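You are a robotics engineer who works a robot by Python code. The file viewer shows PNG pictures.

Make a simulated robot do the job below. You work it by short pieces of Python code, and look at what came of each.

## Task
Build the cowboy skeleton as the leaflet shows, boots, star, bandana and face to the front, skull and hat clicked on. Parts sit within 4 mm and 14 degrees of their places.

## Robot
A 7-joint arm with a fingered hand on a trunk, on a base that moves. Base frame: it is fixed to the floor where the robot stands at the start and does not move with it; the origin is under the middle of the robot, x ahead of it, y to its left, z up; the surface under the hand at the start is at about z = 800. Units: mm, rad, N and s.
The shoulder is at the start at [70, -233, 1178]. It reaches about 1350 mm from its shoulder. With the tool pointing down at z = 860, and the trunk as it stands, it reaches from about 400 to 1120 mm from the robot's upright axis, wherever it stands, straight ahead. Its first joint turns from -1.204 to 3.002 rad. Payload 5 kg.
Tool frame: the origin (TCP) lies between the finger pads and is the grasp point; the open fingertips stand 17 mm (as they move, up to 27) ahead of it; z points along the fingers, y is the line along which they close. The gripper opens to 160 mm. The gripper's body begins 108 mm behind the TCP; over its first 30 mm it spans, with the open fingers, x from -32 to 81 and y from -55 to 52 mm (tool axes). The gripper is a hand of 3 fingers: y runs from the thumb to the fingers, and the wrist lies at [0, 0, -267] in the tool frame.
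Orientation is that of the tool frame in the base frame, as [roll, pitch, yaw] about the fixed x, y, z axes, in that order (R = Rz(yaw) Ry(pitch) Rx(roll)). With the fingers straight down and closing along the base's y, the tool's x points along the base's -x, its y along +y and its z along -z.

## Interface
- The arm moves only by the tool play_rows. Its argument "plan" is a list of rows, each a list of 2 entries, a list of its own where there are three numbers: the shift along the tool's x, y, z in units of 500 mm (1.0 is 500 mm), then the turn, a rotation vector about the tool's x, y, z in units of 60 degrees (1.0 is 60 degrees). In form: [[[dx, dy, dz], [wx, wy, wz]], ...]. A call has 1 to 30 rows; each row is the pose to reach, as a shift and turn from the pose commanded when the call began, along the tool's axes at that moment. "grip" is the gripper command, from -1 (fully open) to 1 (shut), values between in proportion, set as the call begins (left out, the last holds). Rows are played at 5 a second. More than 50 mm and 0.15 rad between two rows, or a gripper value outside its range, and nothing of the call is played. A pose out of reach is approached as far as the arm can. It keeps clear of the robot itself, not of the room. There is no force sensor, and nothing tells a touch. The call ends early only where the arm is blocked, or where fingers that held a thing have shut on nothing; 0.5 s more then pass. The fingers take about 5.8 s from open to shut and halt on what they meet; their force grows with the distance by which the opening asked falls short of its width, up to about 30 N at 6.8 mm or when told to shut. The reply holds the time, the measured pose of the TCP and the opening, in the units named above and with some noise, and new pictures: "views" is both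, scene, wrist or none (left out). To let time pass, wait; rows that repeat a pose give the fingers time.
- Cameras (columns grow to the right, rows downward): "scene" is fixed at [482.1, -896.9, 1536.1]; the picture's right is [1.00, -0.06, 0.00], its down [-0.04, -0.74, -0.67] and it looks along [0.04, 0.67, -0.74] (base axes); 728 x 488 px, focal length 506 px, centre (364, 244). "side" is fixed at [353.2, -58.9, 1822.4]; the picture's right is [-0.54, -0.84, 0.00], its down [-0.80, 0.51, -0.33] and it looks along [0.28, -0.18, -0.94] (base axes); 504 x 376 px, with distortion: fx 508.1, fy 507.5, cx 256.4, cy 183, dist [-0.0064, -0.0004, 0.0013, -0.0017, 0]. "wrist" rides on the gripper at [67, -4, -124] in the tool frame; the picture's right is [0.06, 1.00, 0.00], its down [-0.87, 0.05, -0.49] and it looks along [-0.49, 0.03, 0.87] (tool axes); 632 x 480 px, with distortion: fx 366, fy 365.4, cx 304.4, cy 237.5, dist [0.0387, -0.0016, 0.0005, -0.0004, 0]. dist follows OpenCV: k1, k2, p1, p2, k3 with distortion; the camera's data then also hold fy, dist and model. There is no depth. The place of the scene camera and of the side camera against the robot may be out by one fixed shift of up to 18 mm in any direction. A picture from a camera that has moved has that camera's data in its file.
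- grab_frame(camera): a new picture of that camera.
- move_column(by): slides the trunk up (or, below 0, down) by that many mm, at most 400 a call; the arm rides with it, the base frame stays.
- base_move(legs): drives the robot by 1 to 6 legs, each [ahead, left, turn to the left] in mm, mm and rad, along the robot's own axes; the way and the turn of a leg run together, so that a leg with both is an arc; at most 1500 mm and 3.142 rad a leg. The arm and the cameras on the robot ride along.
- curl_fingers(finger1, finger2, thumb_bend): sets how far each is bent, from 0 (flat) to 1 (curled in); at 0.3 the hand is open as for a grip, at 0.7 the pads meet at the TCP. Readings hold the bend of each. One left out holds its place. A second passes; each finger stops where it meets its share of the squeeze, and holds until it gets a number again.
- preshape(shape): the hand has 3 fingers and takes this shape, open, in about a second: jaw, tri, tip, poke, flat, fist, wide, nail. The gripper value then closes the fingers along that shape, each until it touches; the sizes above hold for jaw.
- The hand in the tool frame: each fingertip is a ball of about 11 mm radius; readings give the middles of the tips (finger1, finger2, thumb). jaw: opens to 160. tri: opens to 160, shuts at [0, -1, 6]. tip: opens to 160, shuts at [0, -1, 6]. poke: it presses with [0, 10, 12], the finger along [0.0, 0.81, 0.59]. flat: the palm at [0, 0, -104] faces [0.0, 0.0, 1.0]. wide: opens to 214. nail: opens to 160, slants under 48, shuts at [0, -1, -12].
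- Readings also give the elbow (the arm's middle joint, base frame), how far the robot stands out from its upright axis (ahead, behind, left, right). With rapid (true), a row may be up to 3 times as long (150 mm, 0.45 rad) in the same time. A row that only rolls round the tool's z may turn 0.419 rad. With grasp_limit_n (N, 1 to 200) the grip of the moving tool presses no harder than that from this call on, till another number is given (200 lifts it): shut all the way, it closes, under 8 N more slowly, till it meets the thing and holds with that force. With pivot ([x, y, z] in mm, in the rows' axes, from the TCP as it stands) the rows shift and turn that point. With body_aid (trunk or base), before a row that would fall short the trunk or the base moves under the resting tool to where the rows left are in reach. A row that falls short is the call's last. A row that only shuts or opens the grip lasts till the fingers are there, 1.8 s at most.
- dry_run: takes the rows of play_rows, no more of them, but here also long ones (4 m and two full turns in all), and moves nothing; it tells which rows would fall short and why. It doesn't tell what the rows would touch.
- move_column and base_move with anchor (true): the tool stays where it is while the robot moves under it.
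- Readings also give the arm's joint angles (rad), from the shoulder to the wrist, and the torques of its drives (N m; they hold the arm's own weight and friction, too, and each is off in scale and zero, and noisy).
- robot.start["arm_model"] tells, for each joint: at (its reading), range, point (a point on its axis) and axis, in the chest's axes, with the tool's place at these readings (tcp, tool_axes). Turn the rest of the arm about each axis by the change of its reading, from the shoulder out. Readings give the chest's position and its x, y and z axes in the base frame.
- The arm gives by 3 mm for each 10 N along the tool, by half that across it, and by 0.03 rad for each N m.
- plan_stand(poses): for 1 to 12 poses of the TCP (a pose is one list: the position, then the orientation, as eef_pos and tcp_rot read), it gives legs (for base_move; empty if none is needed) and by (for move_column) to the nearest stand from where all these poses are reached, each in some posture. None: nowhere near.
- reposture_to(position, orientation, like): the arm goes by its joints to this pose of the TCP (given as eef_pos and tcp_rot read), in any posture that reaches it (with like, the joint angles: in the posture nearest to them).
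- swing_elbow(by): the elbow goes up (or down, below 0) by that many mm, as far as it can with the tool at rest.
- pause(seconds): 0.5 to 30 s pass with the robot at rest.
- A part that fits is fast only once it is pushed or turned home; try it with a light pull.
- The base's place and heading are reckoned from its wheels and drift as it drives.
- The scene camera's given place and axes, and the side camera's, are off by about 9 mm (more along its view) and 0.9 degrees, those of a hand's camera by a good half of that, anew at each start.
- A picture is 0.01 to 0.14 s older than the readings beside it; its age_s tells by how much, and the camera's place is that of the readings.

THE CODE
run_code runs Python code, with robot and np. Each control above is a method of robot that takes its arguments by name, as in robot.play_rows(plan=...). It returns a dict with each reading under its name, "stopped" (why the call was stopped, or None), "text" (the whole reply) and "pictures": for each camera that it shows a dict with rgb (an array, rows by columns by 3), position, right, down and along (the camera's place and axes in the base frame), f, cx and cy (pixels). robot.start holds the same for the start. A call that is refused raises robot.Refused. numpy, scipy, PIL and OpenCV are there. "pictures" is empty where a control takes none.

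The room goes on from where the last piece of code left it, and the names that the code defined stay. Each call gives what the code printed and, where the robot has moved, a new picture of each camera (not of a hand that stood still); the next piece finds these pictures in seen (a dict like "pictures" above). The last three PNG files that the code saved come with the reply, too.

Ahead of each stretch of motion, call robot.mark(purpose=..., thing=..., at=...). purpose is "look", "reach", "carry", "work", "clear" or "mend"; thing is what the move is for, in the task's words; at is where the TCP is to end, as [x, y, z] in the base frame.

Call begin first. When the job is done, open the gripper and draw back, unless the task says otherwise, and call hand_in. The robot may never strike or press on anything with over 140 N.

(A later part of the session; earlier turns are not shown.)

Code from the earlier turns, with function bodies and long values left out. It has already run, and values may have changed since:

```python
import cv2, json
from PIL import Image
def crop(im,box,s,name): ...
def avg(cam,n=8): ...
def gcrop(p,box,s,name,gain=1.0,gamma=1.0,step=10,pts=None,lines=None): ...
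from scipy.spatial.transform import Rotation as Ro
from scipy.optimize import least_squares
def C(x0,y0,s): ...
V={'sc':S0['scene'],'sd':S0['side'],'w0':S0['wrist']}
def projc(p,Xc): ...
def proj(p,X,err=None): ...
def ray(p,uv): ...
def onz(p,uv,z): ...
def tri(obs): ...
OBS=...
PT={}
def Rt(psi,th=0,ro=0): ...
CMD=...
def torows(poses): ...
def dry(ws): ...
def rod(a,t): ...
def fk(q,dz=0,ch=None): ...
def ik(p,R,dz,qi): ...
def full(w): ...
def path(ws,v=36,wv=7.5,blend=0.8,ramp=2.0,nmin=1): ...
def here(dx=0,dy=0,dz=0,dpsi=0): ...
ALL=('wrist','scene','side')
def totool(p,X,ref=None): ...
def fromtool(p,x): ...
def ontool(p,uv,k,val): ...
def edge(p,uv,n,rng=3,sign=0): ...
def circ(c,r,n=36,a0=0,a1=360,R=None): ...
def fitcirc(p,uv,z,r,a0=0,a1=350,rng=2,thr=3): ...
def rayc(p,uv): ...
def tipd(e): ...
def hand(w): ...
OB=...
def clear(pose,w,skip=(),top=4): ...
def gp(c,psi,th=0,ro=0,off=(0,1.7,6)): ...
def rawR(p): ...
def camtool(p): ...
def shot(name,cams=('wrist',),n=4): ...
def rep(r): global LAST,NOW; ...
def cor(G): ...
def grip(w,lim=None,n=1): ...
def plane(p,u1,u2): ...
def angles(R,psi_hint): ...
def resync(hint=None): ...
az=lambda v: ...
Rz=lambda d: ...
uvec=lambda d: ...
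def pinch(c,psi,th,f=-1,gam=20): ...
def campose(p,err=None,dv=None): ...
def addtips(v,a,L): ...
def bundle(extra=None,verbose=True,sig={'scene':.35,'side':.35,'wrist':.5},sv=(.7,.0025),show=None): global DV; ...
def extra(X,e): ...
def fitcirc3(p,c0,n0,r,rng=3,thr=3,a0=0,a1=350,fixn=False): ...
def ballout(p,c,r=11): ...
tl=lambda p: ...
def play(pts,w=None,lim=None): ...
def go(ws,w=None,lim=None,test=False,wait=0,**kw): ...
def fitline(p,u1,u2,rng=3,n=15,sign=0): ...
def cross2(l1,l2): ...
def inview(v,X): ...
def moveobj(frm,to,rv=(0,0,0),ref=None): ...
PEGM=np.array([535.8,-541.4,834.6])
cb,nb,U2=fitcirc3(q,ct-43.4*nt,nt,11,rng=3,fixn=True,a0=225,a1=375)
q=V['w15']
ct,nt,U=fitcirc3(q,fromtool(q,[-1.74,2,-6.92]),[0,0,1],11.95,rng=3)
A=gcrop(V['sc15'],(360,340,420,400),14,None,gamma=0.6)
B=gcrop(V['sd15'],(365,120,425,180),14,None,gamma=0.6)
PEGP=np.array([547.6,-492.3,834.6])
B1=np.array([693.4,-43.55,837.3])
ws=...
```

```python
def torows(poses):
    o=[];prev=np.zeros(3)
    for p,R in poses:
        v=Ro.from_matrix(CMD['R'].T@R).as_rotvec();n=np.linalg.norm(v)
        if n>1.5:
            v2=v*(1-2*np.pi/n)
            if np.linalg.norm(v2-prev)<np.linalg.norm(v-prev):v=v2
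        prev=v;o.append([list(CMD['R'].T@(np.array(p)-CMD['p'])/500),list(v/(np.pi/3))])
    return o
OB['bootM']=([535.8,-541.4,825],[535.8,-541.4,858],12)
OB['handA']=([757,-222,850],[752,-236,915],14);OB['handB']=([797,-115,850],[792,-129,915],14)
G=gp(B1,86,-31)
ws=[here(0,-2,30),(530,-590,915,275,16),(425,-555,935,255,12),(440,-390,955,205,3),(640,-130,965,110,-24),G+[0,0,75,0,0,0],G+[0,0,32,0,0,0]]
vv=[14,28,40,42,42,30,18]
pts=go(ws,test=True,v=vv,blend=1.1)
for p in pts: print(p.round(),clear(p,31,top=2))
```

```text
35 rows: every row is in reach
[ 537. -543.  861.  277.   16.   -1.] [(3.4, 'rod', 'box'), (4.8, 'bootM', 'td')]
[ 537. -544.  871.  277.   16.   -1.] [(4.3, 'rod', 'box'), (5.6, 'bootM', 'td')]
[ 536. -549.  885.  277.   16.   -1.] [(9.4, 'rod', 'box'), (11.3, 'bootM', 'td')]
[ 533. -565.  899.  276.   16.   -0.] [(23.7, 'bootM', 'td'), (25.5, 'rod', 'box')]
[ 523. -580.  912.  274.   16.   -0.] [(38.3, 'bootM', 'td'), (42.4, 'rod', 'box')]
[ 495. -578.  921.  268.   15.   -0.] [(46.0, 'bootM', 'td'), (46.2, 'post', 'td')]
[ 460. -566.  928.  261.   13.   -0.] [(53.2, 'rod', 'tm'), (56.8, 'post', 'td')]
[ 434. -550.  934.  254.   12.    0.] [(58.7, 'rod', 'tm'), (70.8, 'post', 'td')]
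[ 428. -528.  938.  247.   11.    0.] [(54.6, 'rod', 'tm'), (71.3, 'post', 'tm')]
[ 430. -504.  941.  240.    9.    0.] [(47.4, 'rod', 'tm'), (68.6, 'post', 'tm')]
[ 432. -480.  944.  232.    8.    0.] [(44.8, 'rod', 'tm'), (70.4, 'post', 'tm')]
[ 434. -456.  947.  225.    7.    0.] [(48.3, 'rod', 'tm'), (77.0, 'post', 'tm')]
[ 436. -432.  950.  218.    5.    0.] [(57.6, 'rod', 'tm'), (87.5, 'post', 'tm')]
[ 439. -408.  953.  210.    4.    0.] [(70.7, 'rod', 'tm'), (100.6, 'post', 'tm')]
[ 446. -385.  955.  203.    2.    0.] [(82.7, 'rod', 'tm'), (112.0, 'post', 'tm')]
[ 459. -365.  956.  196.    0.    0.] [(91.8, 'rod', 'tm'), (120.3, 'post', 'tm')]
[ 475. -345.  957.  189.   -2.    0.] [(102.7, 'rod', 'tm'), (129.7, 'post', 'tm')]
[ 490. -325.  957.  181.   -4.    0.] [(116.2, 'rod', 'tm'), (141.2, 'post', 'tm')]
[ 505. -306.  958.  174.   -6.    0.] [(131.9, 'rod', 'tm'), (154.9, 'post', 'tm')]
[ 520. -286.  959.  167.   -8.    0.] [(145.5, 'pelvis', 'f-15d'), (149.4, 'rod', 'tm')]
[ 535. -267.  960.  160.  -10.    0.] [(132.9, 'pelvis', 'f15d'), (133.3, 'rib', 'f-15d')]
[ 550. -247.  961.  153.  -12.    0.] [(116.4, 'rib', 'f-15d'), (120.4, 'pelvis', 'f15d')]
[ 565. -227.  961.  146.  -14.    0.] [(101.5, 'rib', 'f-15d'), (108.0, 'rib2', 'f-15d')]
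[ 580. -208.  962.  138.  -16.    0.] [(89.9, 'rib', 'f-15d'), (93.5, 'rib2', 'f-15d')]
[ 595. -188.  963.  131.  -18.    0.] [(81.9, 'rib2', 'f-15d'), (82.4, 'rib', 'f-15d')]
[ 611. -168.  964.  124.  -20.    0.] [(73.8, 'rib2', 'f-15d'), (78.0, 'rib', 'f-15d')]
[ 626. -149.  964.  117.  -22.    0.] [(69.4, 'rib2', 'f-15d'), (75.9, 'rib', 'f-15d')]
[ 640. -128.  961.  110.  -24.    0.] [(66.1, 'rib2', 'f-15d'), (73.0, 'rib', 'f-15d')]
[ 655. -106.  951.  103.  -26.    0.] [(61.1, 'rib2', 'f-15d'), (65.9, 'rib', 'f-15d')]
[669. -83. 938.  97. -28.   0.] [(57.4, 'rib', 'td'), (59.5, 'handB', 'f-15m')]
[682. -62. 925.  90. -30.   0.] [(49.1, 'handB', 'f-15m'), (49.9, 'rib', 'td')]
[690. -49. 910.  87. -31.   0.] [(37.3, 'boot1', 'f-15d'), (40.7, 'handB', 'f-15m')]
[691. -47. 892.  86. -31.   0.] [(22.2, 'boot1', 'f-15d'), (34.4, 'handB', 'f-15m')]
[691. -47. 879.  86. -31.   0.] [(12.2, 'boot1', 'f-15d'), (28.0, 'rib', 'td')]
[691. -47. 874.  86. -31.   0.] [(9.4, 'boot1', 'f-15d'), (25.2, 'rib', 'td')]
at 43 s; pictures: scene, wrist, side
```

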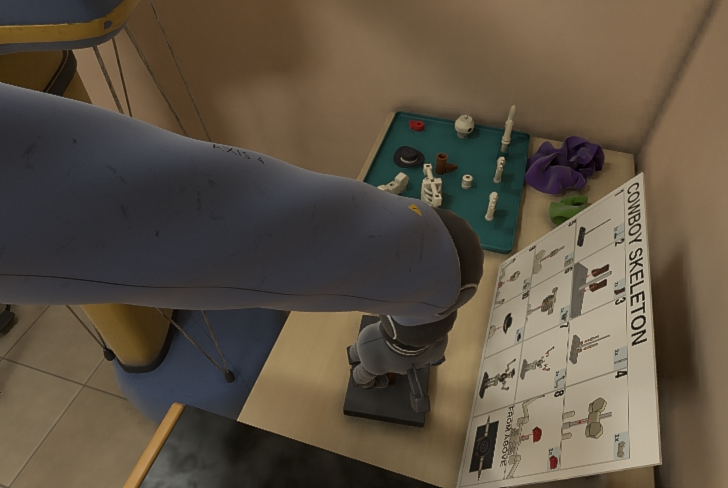

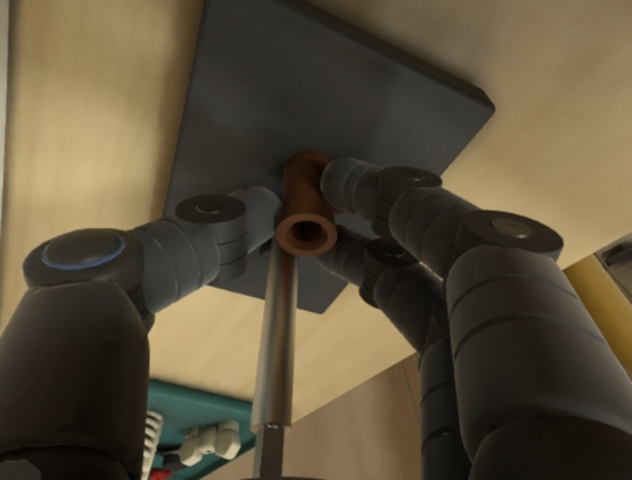

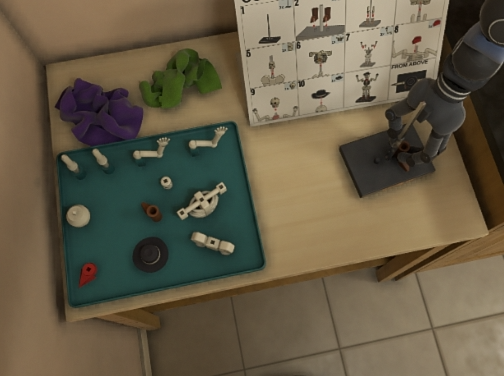

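```python
robot.mark(purpose='clear',thing='boot',at=[528,-580,912])
go([here(0,-2,30),(528,-580,912,275,16)],w=31,wait=2,v=[14,26])
shot('16',ALL);q=V['w16']
ct,nt,U=fitcirc3(q,PEGM+[0,0,30.5],[0,0,1],11.95,rng=3)
gcrop(q,(180,80,460,400),3,'b.png',gain=1.5,lines=[U])
robot.mark(purpose='reach',thing='second boot',at=list(G[:3]))
ws=[(425,-555,935,255,12),(440,-390,955,205,3),(640,-130,965,110,-24),G+[0,0,75,0,0,0],G+[0,0,34,0,0,0]]
kw=dict(v=[40,42,42,32,20],blend=1.1,wv=8.1);print(len(path(ws,**kw)))
go(ws,**kw)
shot('17',ALL);q=V['w17']
ct,nt,U=fitcirc3(q,PT['boot1'],[0,0,1],11.95,rng=3)
gcrop(q,(0,0,632,480),2,'a.png',step=20,lines=[U],pts=proj(q,[PT[k] for k in('spine','ribP','ribC','skullpeg','band','leg1','leg2','armB','pelv')]))
```

```text
t 46.0 stop None tcp [ 528.47 -580.33  912.42] d [ 0.47 -0.33  0.42] drot [0.13 0.1  0.12] w 30.6 meas-cam [ 1.03 -1.07  0.18]
  tips [[15.3, 26.1, 7.4], [-14.6, 25.2, 6.6], [-0.5, -27.1, 5.7]] q [1.539, 1.419, -2.086, 1.82, -0.963, 0.129, -1.297] tq [25.62, 1.85, 15.99, 3.07, 0.0, 0.44, 0.02] chest [2.4, -9.8, 1507.9]
circle3 [ 535.58 -534.63  857.48] tilt [10.07  5.57] n 48 res 0.41
29
t 53.0 stop None tcp [690.62 -46.2  874.87] d [-0.87  0.32 -1.57] drot [-0.08  0.29  0.19] w 30.5 meas-cam [ 1.28 -0.    1.43]
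  tips [[15.3, 26.1, 7.4], [-14.6, 25.2, 6.6], [-0.5, -27.1, 5.7]] q [1.194, 0.723, -1.735, 1.773, -0.744, -0.075, 2.545] tq [48.34, 7.5, 18.34, 7.9, 1.57, 0.39, -0.07] chest [7.7, -5.9, 1510.0]
circle3 [692.95 -42.72 843.79] tilt [28.21  4.66] n 48 res 0.39
at 53 s; pictures: scene, wrist, side, b.png, a.png
```

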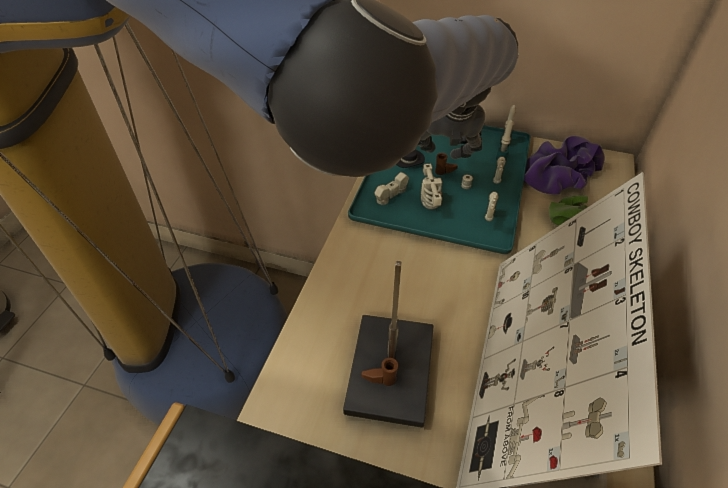

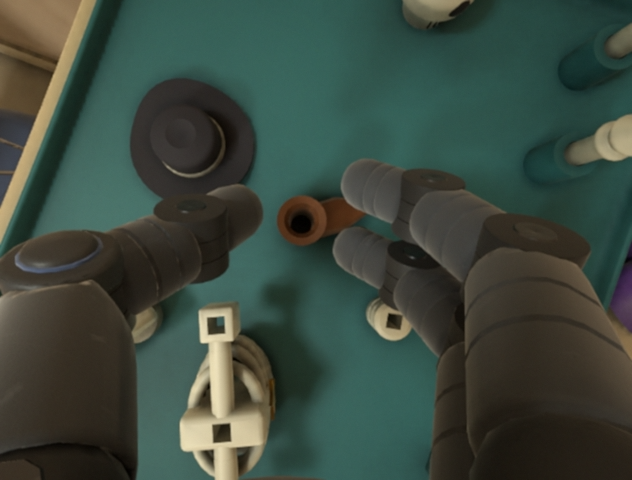

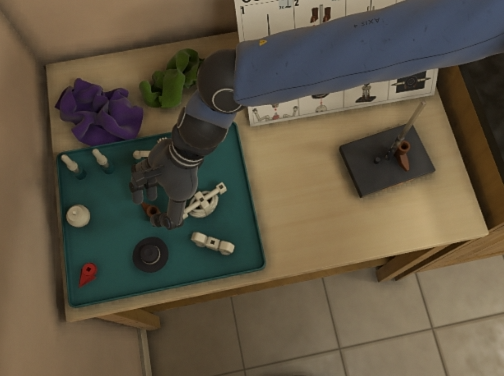

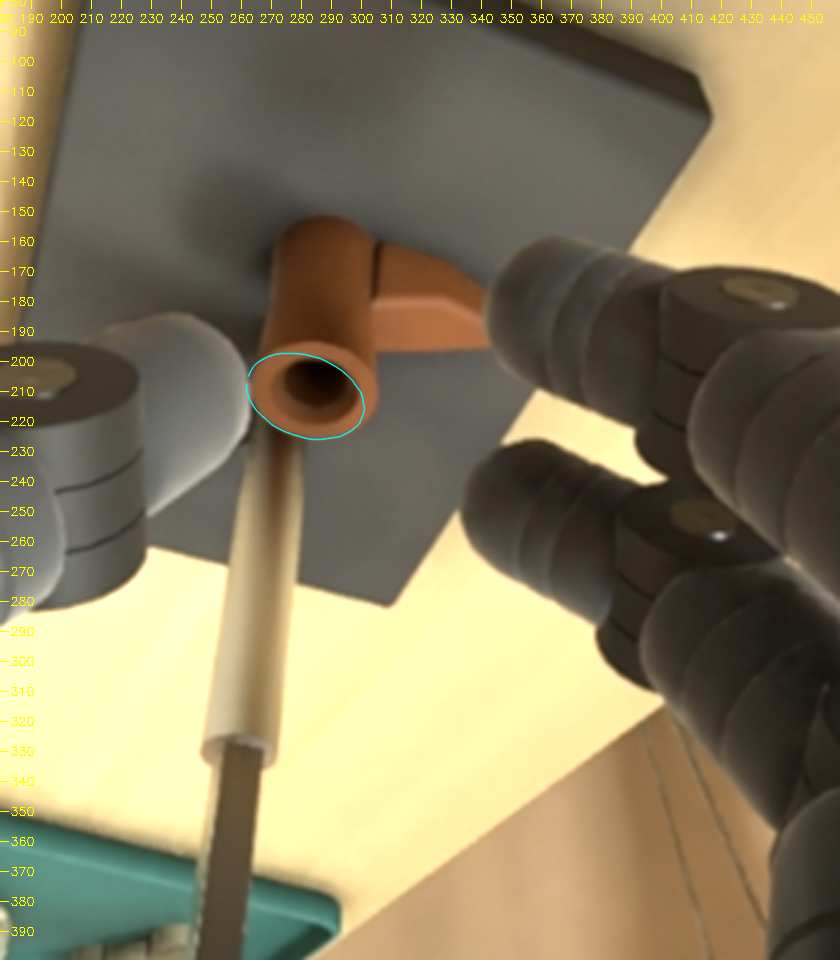

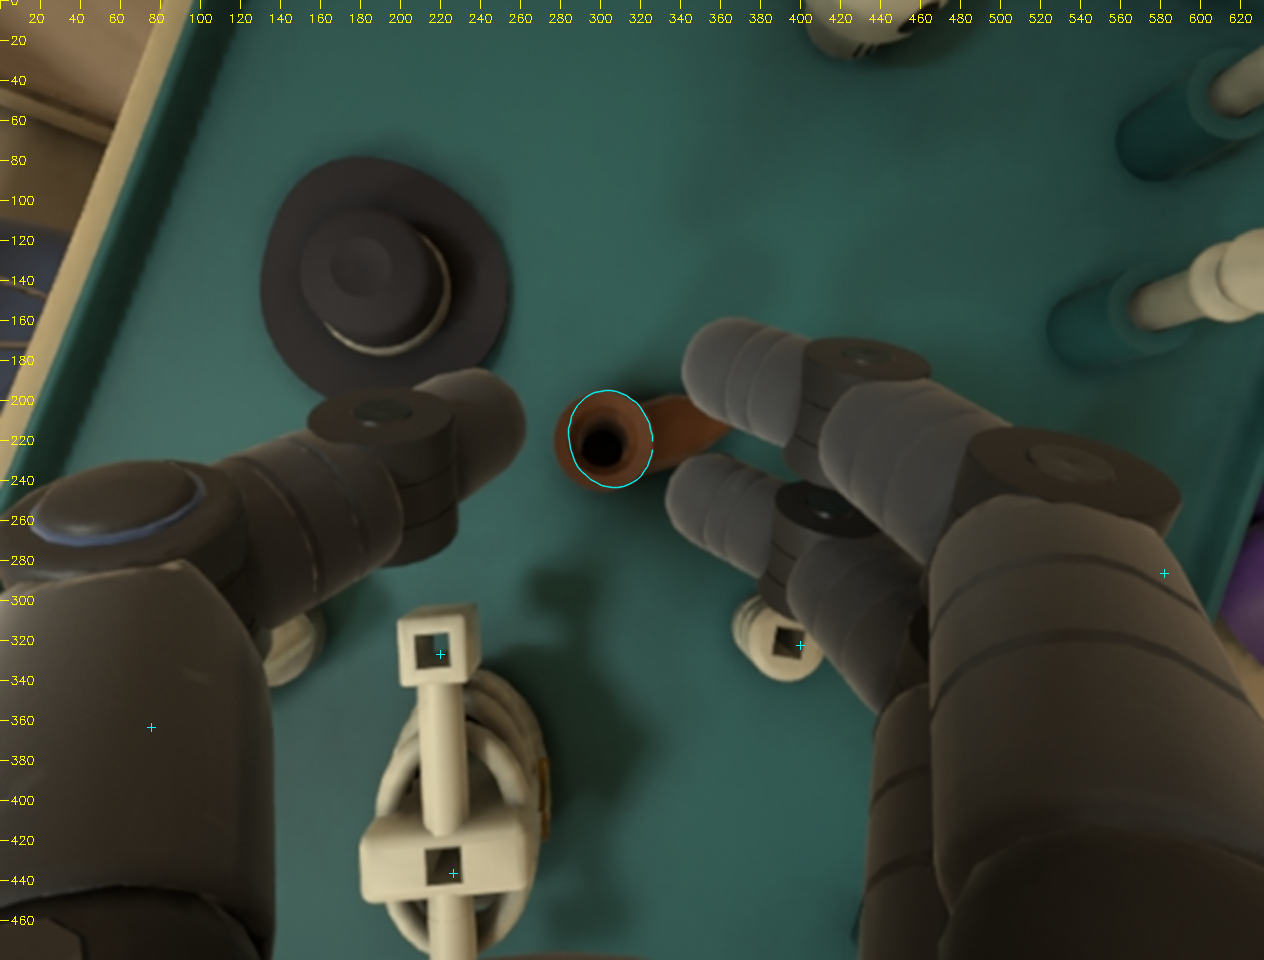

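```python
def coarse(p,U,Nn,R=8):
    if '_g' not in p:
        f=cv2.GaussianBlur(p['f32'],(0,0),0.8);p['_g']=(np.gradient(f,axis=1),np.gradient(f,axis=0))
    gx,gy=p['_g'];S=np.array([(a,b) for a in np.arange(-R,R+.1,.5) for b in np.arange(-R,R+.1,.5)])
    Q=(U[None]+S[:,None]).astype(np.float32)
    g=cv2.remap(gx,Q[...,0],Q[...,1],cv2.INTER_LINEAR)*Nn[None,:,:1]+cv2.remap(gy,Q[...,0],Q[...,1],cv2.INTER_LINEAR)*Nn[None,:,1:]
    return S[np.sqrt(np.linalg.norm(g,axis=2)).mean(1).argmax()]
def normals(U):
    T=np.gradient(U,axis=0);Nn=np.c_[T[:,1],-T[:,0]];return Nn/np.linalg.norm(Nn,axis=1)[:,None]
def fc(p,c0,r,n0=(0,0,1),R=8,a0=0,a1=350,**kw):
    c0=np.array(c0,float);B=Ro.align_vectors([n0],[[0,0,1]])[0].as_matrix()
    U=proj(p,circ(c0,r,48,a0,a1,B));s=coarse(p,U,normals(U),R)
    o,d=ray(p,proj(p,c0)+s);return fitcirc3(p,o+d*np.linalg.norm(c0-o),n0,r,rng=2,a0=a0,a1=a1,**kw)
def segs(P,n=6,m=.2):
    P=np.array(P,float);return [a+(b-a)*np.linspace(m,1-m,n)[:,None] for a,b in zip(P,P[1:])]
def sq(a,b=None,z=0,c=(0,0)):
    b=b or a;return segs([(c[0]+x*a/2,c[1]+y*b/2,z) for x,y in((1,1),(-1,1),(-1,-1),(1,-1),(1,1))])
def fitm(views,model,x0,sig,R=8,rng=2,thr=2.5,shift=None,it=4,quiet=False):
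    x=np.array(x0,float);sig=np.array(sig,float)
    if R and len(views)==1:
        p=views[0];L=[proj(p,c) for c in model(x,p)];s=coarse(p,np.vstack(L),np.vstack([normals(u) for u in L]),R)
        x[:3]=onz(p,proj(p,x[:3])+s,x[2])
    xp=x.copy()
    mk=lambda x:np.vstack([proj(p,np.vstack(model(x,p))) for p in views])
    for i in range(it):
        Q=[];NN=[];ok=[]
        for p in views:
            for c in model(x,p):
                U=proj(p,c);Nn=normals(U)
                for u,n in zip(U,Nn):
                    e,m=edge(p,u,n,rng if i<2 else 1.3);Q.append(e);NN.append(n);ok.append(m>thr and 1<u[0]<p['rgb'].shape[1]-2 and 1<u[1]<p['rgb'].shape[0]-2)
        Q=np.array(Q);NN=np.array(NN);ok=np.array(ok)
        def f(x):
            d=((mk(x)-Q)*NN).sum(1)[ok]/.4
            return np.r_[np.sign(d)*np.sqrt(np.log1p(d*d)),(x-xp)/sig]
        s=least_squares(f,x,x_scale=np.minimum(sig,1));x=s.x
    d=((mk(x)-Q)*NN).sum(1)[ok]
    if not quiet:print('fit',x,'sd',np.sqrt(np.diag(np.linalg.inv(s.jac.T@s.jac))),'n',ok.sum(),'/',len(ok),'res',np.median(abs(d)).round(2))
    return x
def draw(p,model,x): return [proj(p,c) for c in model(x,p)]
msq=lambda x,p:[x[:3]+c@Rz(x[3]).T for c in sq(x[4])]
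q=V['w17'];L=[]
for n,y in(('ribP',3),('ribC',3),('spine',-8)):
    for v in('w17','w0'):
        x=fitm([V[v]],msq,np.r_[PT[n],y,7.6],[5,5,.01,10,1]);OBS[n][v]=tuple(proj(V[v],x[:3]))
        if v=='w17':L+=draw(q,msq,x)
ct,nt,U=fc(q,PT['boot1'],11.95,fixn=True);OBS['boot1']['w17']=tuple(proj(q,ct))
cM,_,_=fc(V['w16'],PEGM+[0,0,30.5],11.95,fixn=True)
OBS['bootM']={'w16':tuple(proj(V['w16'],cM)),'sc17':fitcirc(V['sc17'],proj(V['sc17'],cM),cM[2],12,-30,210,1.5)}
OBS['pl_mm']['w16']=C(180,80,3)(714,119);OBS['pl_mp']['w16']=C(180,80,3)(391,609)
bundle(extra,False,show=['pegM','bootM','boot1','ribC','ribP','spine','leg1','leg2','collar','rodtop'])
gcrop(q,(170,180,430,470),4,'a.png',lines=L+[U])
A=gcrop(V['sc17'],(350,340,410,400),14,None,gamma=0.6,lines=[proj(V['sc17'],circ(PT['bootM'],12))]);B=gcrop(V['sd17'],(365,120,425,180),14,None,gamma=0.6,lines=[proj(V['sd17'],circ(PT['bootM'],12)),proj(V['sd17'],[PEGM-[0,0,10],PEGM-[0,0,10]+42*uvec(167)])])
Image.fromarray(np.hstack([A,B])).save('b.png')
```

```text
fit [653.36 -89.51 861.92   3.78   7.29] sd [0.05 0.05 0.01 1.37 0.07] n 24 / 24 res 0.09
fit [655.56 -91.17 861.92   3.42   7.31] sd [0.09 0.1  0.01 2.45 0.13] n 24 / 24 res 0.11
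fit [ 655.89 -134.68  861.94    3.2     7.47] sd [0.05 0.05 0.01 1.28 0.07] n 24 / 24 res 0.04
fit [ 658.23 -136.7   861.94    2.83    7.24] sd [0.09 0.09 0.01 2.38 0.13] n 24 / 24 res 0.04
fit [738.44 -95.11 832.18 -10.31   7.48] sd [0.06 0.06 0.01 1.63 0.09] n 24 / 24 res 0.06
fit [741.73 -96.32 832.18 -10.31   7.18] sd [0.12 0.12 0.01 3.18 0.17] n 24 / 24 res 0.06
circle3 [690.93 -43.43 846.15] tilt [-0. -0.] n 48 res 0.1
circle3 [ 534.38 -544.13  866.2 ] tilt [-0.  0.] n 48 res 0.1
circle [ 535.94 -541.83  866.2 ] r 12.04 n 36 rms 0.08
cost 42.4
scene [-0.46  7.71  0.9 ] [-0.26 -0.27  0.14] sd [2.37 2.63 2.16] [0.16 0.15 0.13]
side [9.54 0.3  6.81] [-0.21 -0.03 -0.29] sd [3.95 4.5  1.57] [0.25 0.21 0.08]
wrist [ 1.16  3.07 -6.58] [-0.17 -0.24 -0.21] sd [0.4  0.48 0.79] [0.15 0.11 0.11]
w13 [-0.39 -0.48 -0.07] [-0.03  0.02 -0.  ] meas-cam [-1.35 -1.91 -0.88] cmd-cam [-0.24 -1.41 -0.38]
w6 [-0.85 -0.02 -0.07] [-0.    0.   -0.02] meas-cam [-1.08 -1.09  0.11] cmd-cam [-1.34 -0.93  1.36]
ribC [ 657.23 -135.85  860.88] sd [0.42 0.52 0.96] {'w0': 0.2, 'sd': 0.2, 'sc': 0.2, 'w17': 0.2}
ribP [654.6  -90.11 861.1 ] sd [0.42 0.47 0.86] {'w0': 0.3, 'sd': 0.1, 'sc': 0.2, 'w17': 0.1}
spine [740.67 -95.58 831.32] sd [0.49 0.5  1.04] {'w0': 0.2, 'sd': 0.3, 'sc': 0.1, 'w5': 0.1, 'w17': 0.2}
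boot1 [692.54 -43.58 848.11] sd [0.42 0.45 0.9 ] {'w0': 0.1, 'sd': 0.1, 'sc': 0.2, 'w2': 0.1, 'w3': 0.1, 'w17': 0.3}
leg2 [859.19  48.38 905.54] sd [0.96 0.88 1.39] {'w0': 0.1, 'sd': 0.1, 'sc': 0.0}
rodtop [ 541.12 -517.39 1066.26] sd [0.88 0.96 1.32] {'sd': 0.2, 'sc': 0.1}
pegM [ 535.1  -542.31  834.27] sd [0.55 0.81 1.22] {'sd': 0.4, 'sc': 0.1, 'w13': 0.3}
leg1 [838.44  -7.6  906.46] sd [0.53 0.73 1.02] {'w2': 0.1, 'w0': 1.0, 'w3': 0.2}
collar [ 540.83 -515.37  926.28] sd [0.53 0.84 0.86] {'w13': 0.1, 'sd': 0.7, 'sc': 0.3}
bootM [ 535.25 -541.12  863.42] sd [0.53 1.88 2.41] {'w16': 0.1, 'sc17': 0.1}
at 53 s; pictures: a.png, b.png
```

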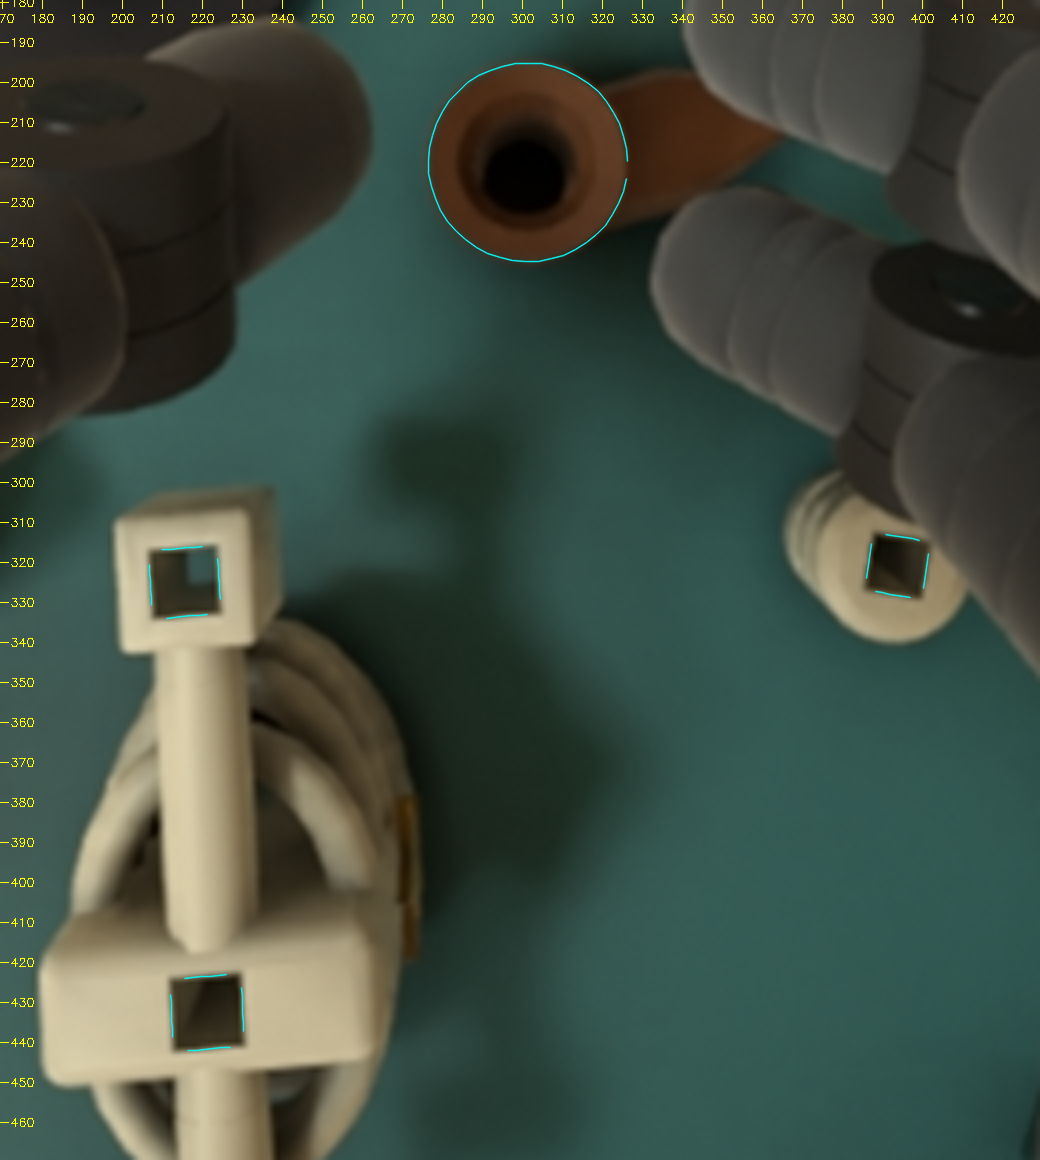

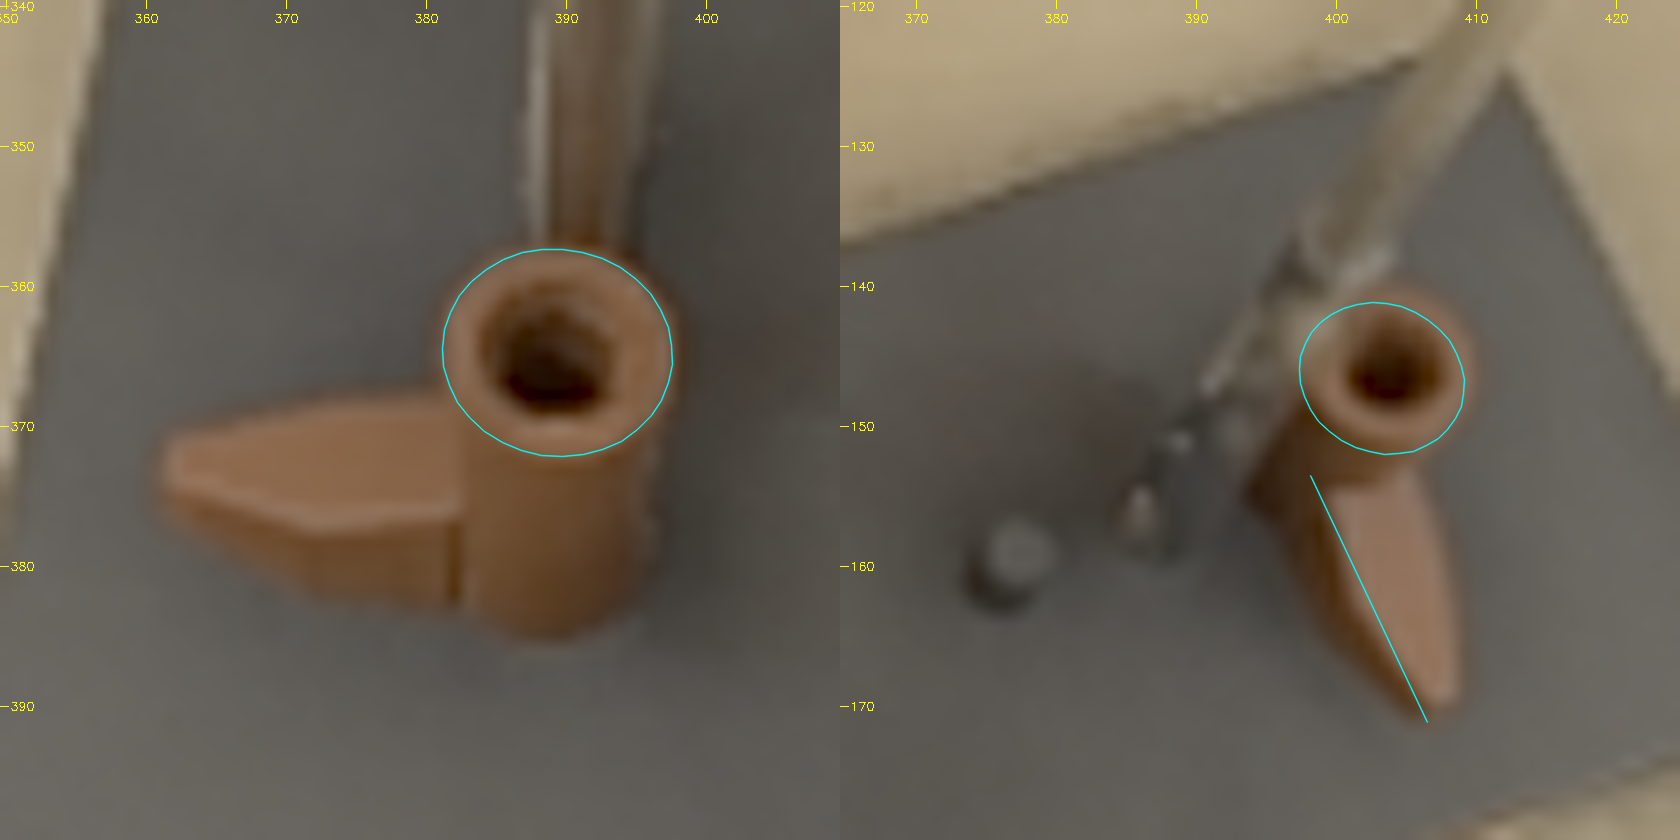

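```python
def togo(q,X,off=(0,2,6)): return np.array(X)-fromtool(q,off)
tgt=inview('w17',PT['boot1'])-[0,0,13];print(tgt)
d=togo(q,tgt);print(d)
go([here(d[0],d[1],-6),here(*d)],v=9,blend=.5)
shot('18')
grip(10,4)
robot.mark(purpose='carry',thing='second boot',at=[549,-490,858])
go([here(dz=25)],v=9)
shot('19',ALL)
o=[]
for v in('w18','w19'):
    q=V[v];c,n,U=fc(q,fromtool(q,[0,2,6])+[0,0,12],11.95,fixn=True);print(totool(q,c))
    o.append(gcrop(q,(220,140,400,310),5,None,gamma=0.6,lines=[U],pts=proj(q,[c-[0,0,30]])))
Image.fromarray(np.hstack(o)).save('a.png')
gcrop(V['sc19'],(400,120,490,190),10,'b.png',gamma=0.6)
```

```text
[691.2  -43.33 834.38]
[ -1.6   -0.08 -35.33]
t 54.7 stop None tcp [689.21 -46.98 839.58] d [-0.68 -0.38 -1.53] drot [-0.07  0.21  0.19] w 30.5 meas-cam [-0.81 -0.92  0.62]
  tips [[15.3, 26.1, 7.4], [-14.6, 25.2, 6.6], [-0.5, -27.1, 5.7]] q [1.155, 0.703, -1.752, 1.724, -0.703, -0.077, 2.503] tq [48.03, 7.87, 18.17, 8.18, 1.43, 0.34, 0.0] chest [5.9, -5.6, 1510.6]
t 56.0 stop None tcp [689.43 -47.02 839.78] d [-0.46 -0.43 -1.33] drot [-0.09  0.2   0.17] w 15.7 meas-cam [-0.83 -0.98  0.62]
  tips [[15.0, 18.4, 6.9], [-15.2, 17.6, 4.2], [-0.2, -18.4, 3.6]] q [1.155, 0.703, -1.752, 1.724, -0.705, -0.077, 2.503] tq [47.87, 7.0, 17.75, 7.9, 1.43, 0.36, -0.11] chest [5.9, -5.6, 1510.6]
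t 57.5 stop None tcp [688.1  -47.   866.67] d [-1.79 -0.41  0.56] drot [-0.08  0.25  0.19] w 14.5 meas-cam [ 0.2  -0.2  -0.87]
  tips [[15.0, 18.4, 6.9], [-15.2, 17.6, 4.2], [0.4, -19.1, 4.7]] q [1.176, 0.719, -1.731, 1.763, -0.737, -0.08, 2.529] tq [48.21, 7.37, 18.28, 7.7, 1.43, 0.39, -0.1] chest [5.9, -5.6, 1510.6]
circle3 [691.14 -43.78 847.87] tilt [-0.  0.] n 48 res 0.06
[ 7.11  1.68 -5.42]
circle3 [689.98 -43.27 874.49] tilt [-0.  0.] n 48 res 0.12
[ 7.32  1.59 -4.74]
at 58 s; pictures: scene, wrist, side, a.png, b.png
```

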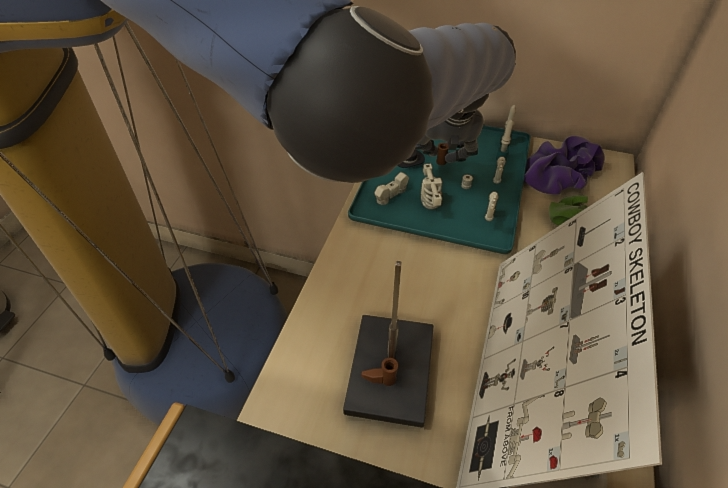

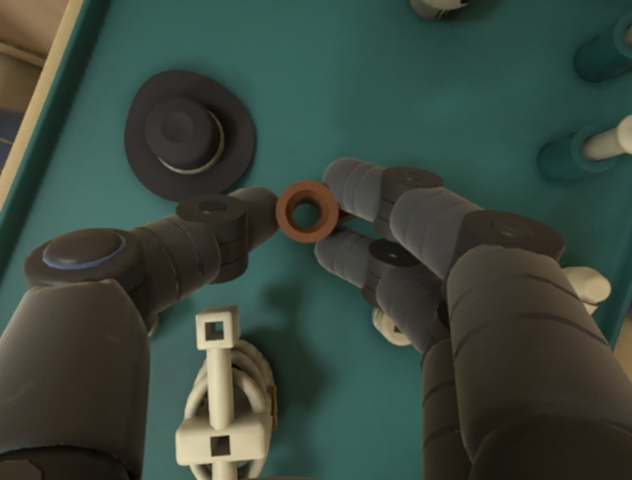

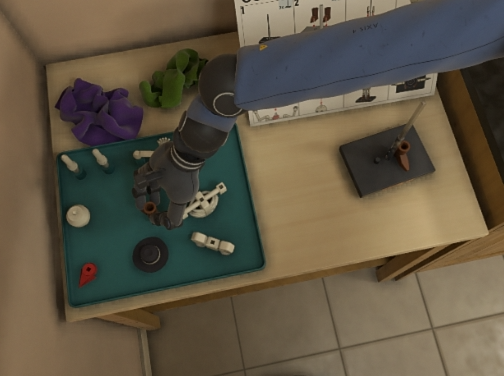

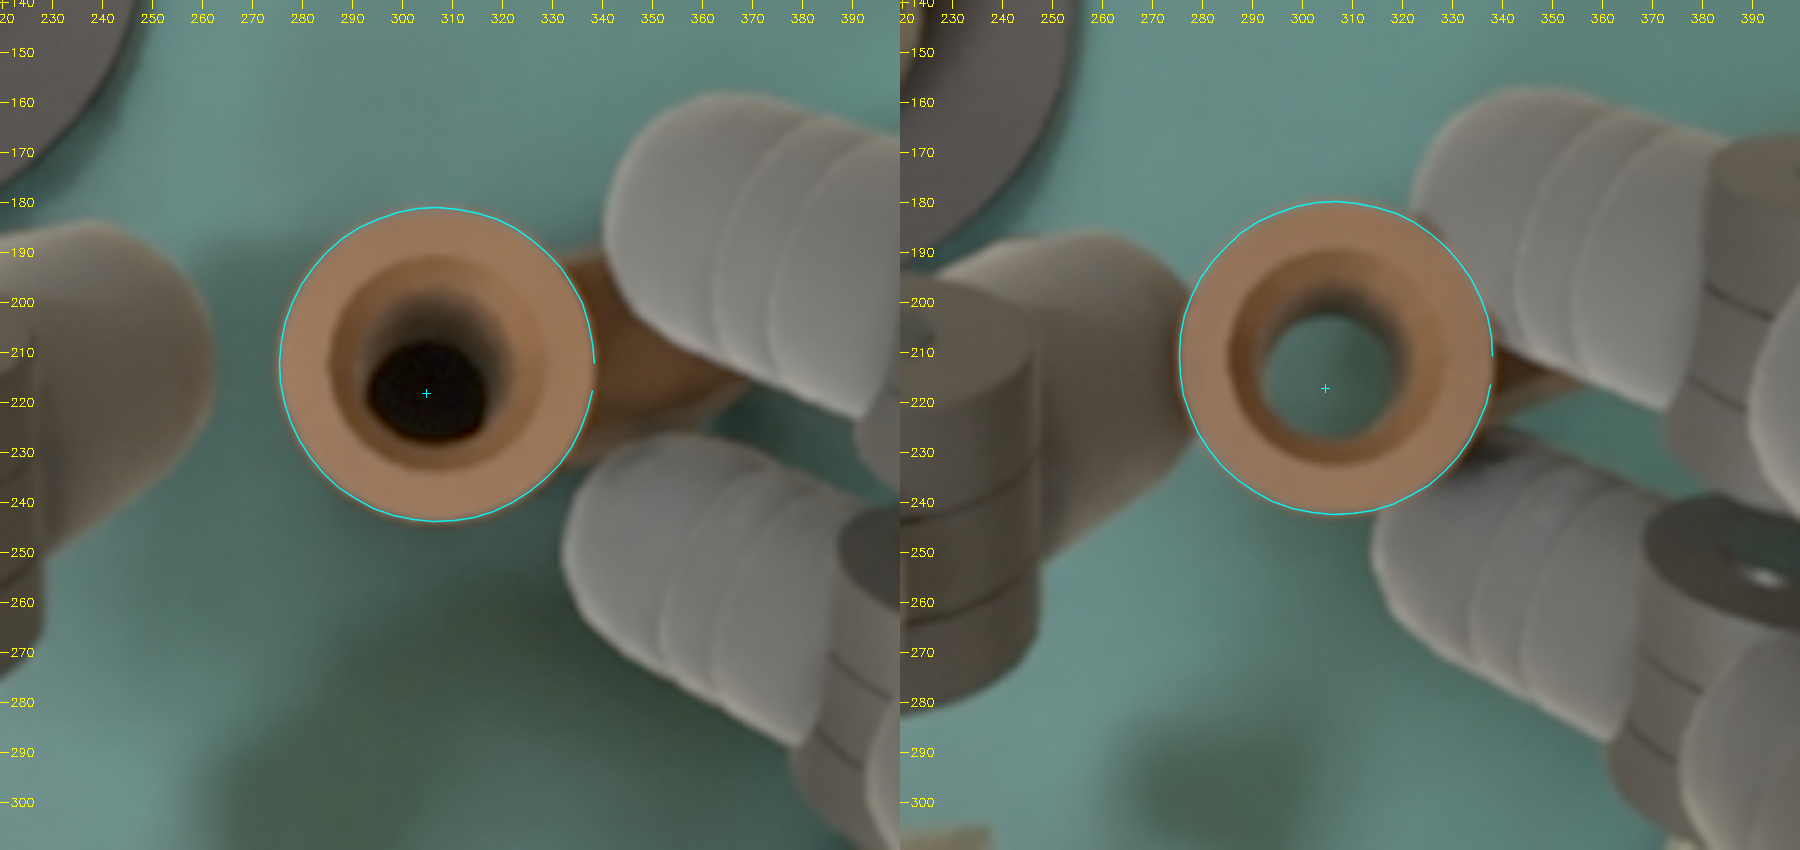

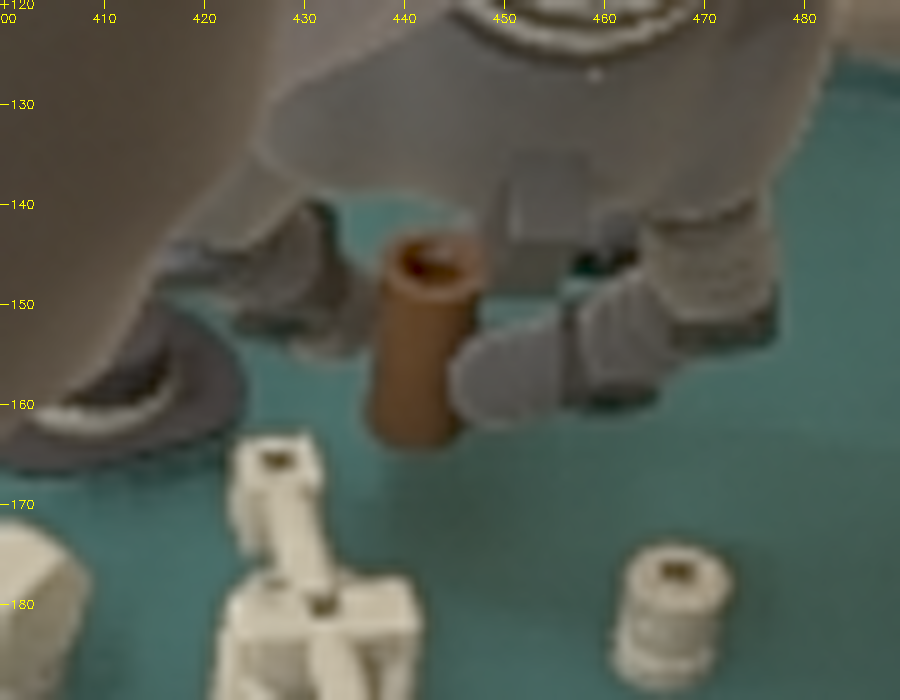

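```python
del OB['boot1']
PEGP=np.array([547.0,-492.8,834.4])
H=gp(PEGP+[1,5,42],237.5,-30)
ws=[here(dz=55),(600,-230,925,150,-30),(565,-420,895,232,-30),H]
kw=dict(v=[16,34,34,20],blend=1.1,wv=7.6)
pts=go(ws,test=True,**kw);print(min(clear(p,16,top=1) for p in pts))
go(ws,**kw)
shot('20',ALL);q=V['w20']
ct,nt,U=fc(q,fromtool(q,[7.3,1.6,-4.8]),11.95,fixn=True);print(totool(q,ct))
gcrop(q,(220,60,400,290),5,'a.png',gamma=0.55,lines=[U,proj(q,circ(PEGP,4.7))])
A=gcrop(V['sc20'],(350,310,420,380),12,None,gamma=0.6);B=gcrop(V['sd20'],(350,120,420,190),12,None,gamma=0.6)
Image.fromarray(np.hstack([A,B])).save('b.png')
```

```text
29 rows: every row is in reach
[(12.1, 'post', 'td')]
t 63.8 stop None tcp [ 551.04 -486.42  881.22] d [-0.01 -0.23 -0.38] drot [ 0.14  0.13 -0.07] w 15.3 meas-cam [ 0.56  0.22 -0.12]
  tips [[15.0, 18.4, 6.9], [-15.2, 17.6, 4.2], [-0.5, -19.3, 3.3]] q [1.632, 0.728, -2.429, 1.833, -1.292, -0.117, 0.091] tq [48.04, -1.08, 10.94, 2.92, -1.85, -0.02, -0.02] chest [7.8, -6.5, 1508.1]
circle3 [ 548.16 -487.93  889.08] tilt [0. 0.] n 48 res 0.05
[ 6.37  1.64 -5.39]
at 64 s; pictures: scene, wrist, side, a.png, b.png
```

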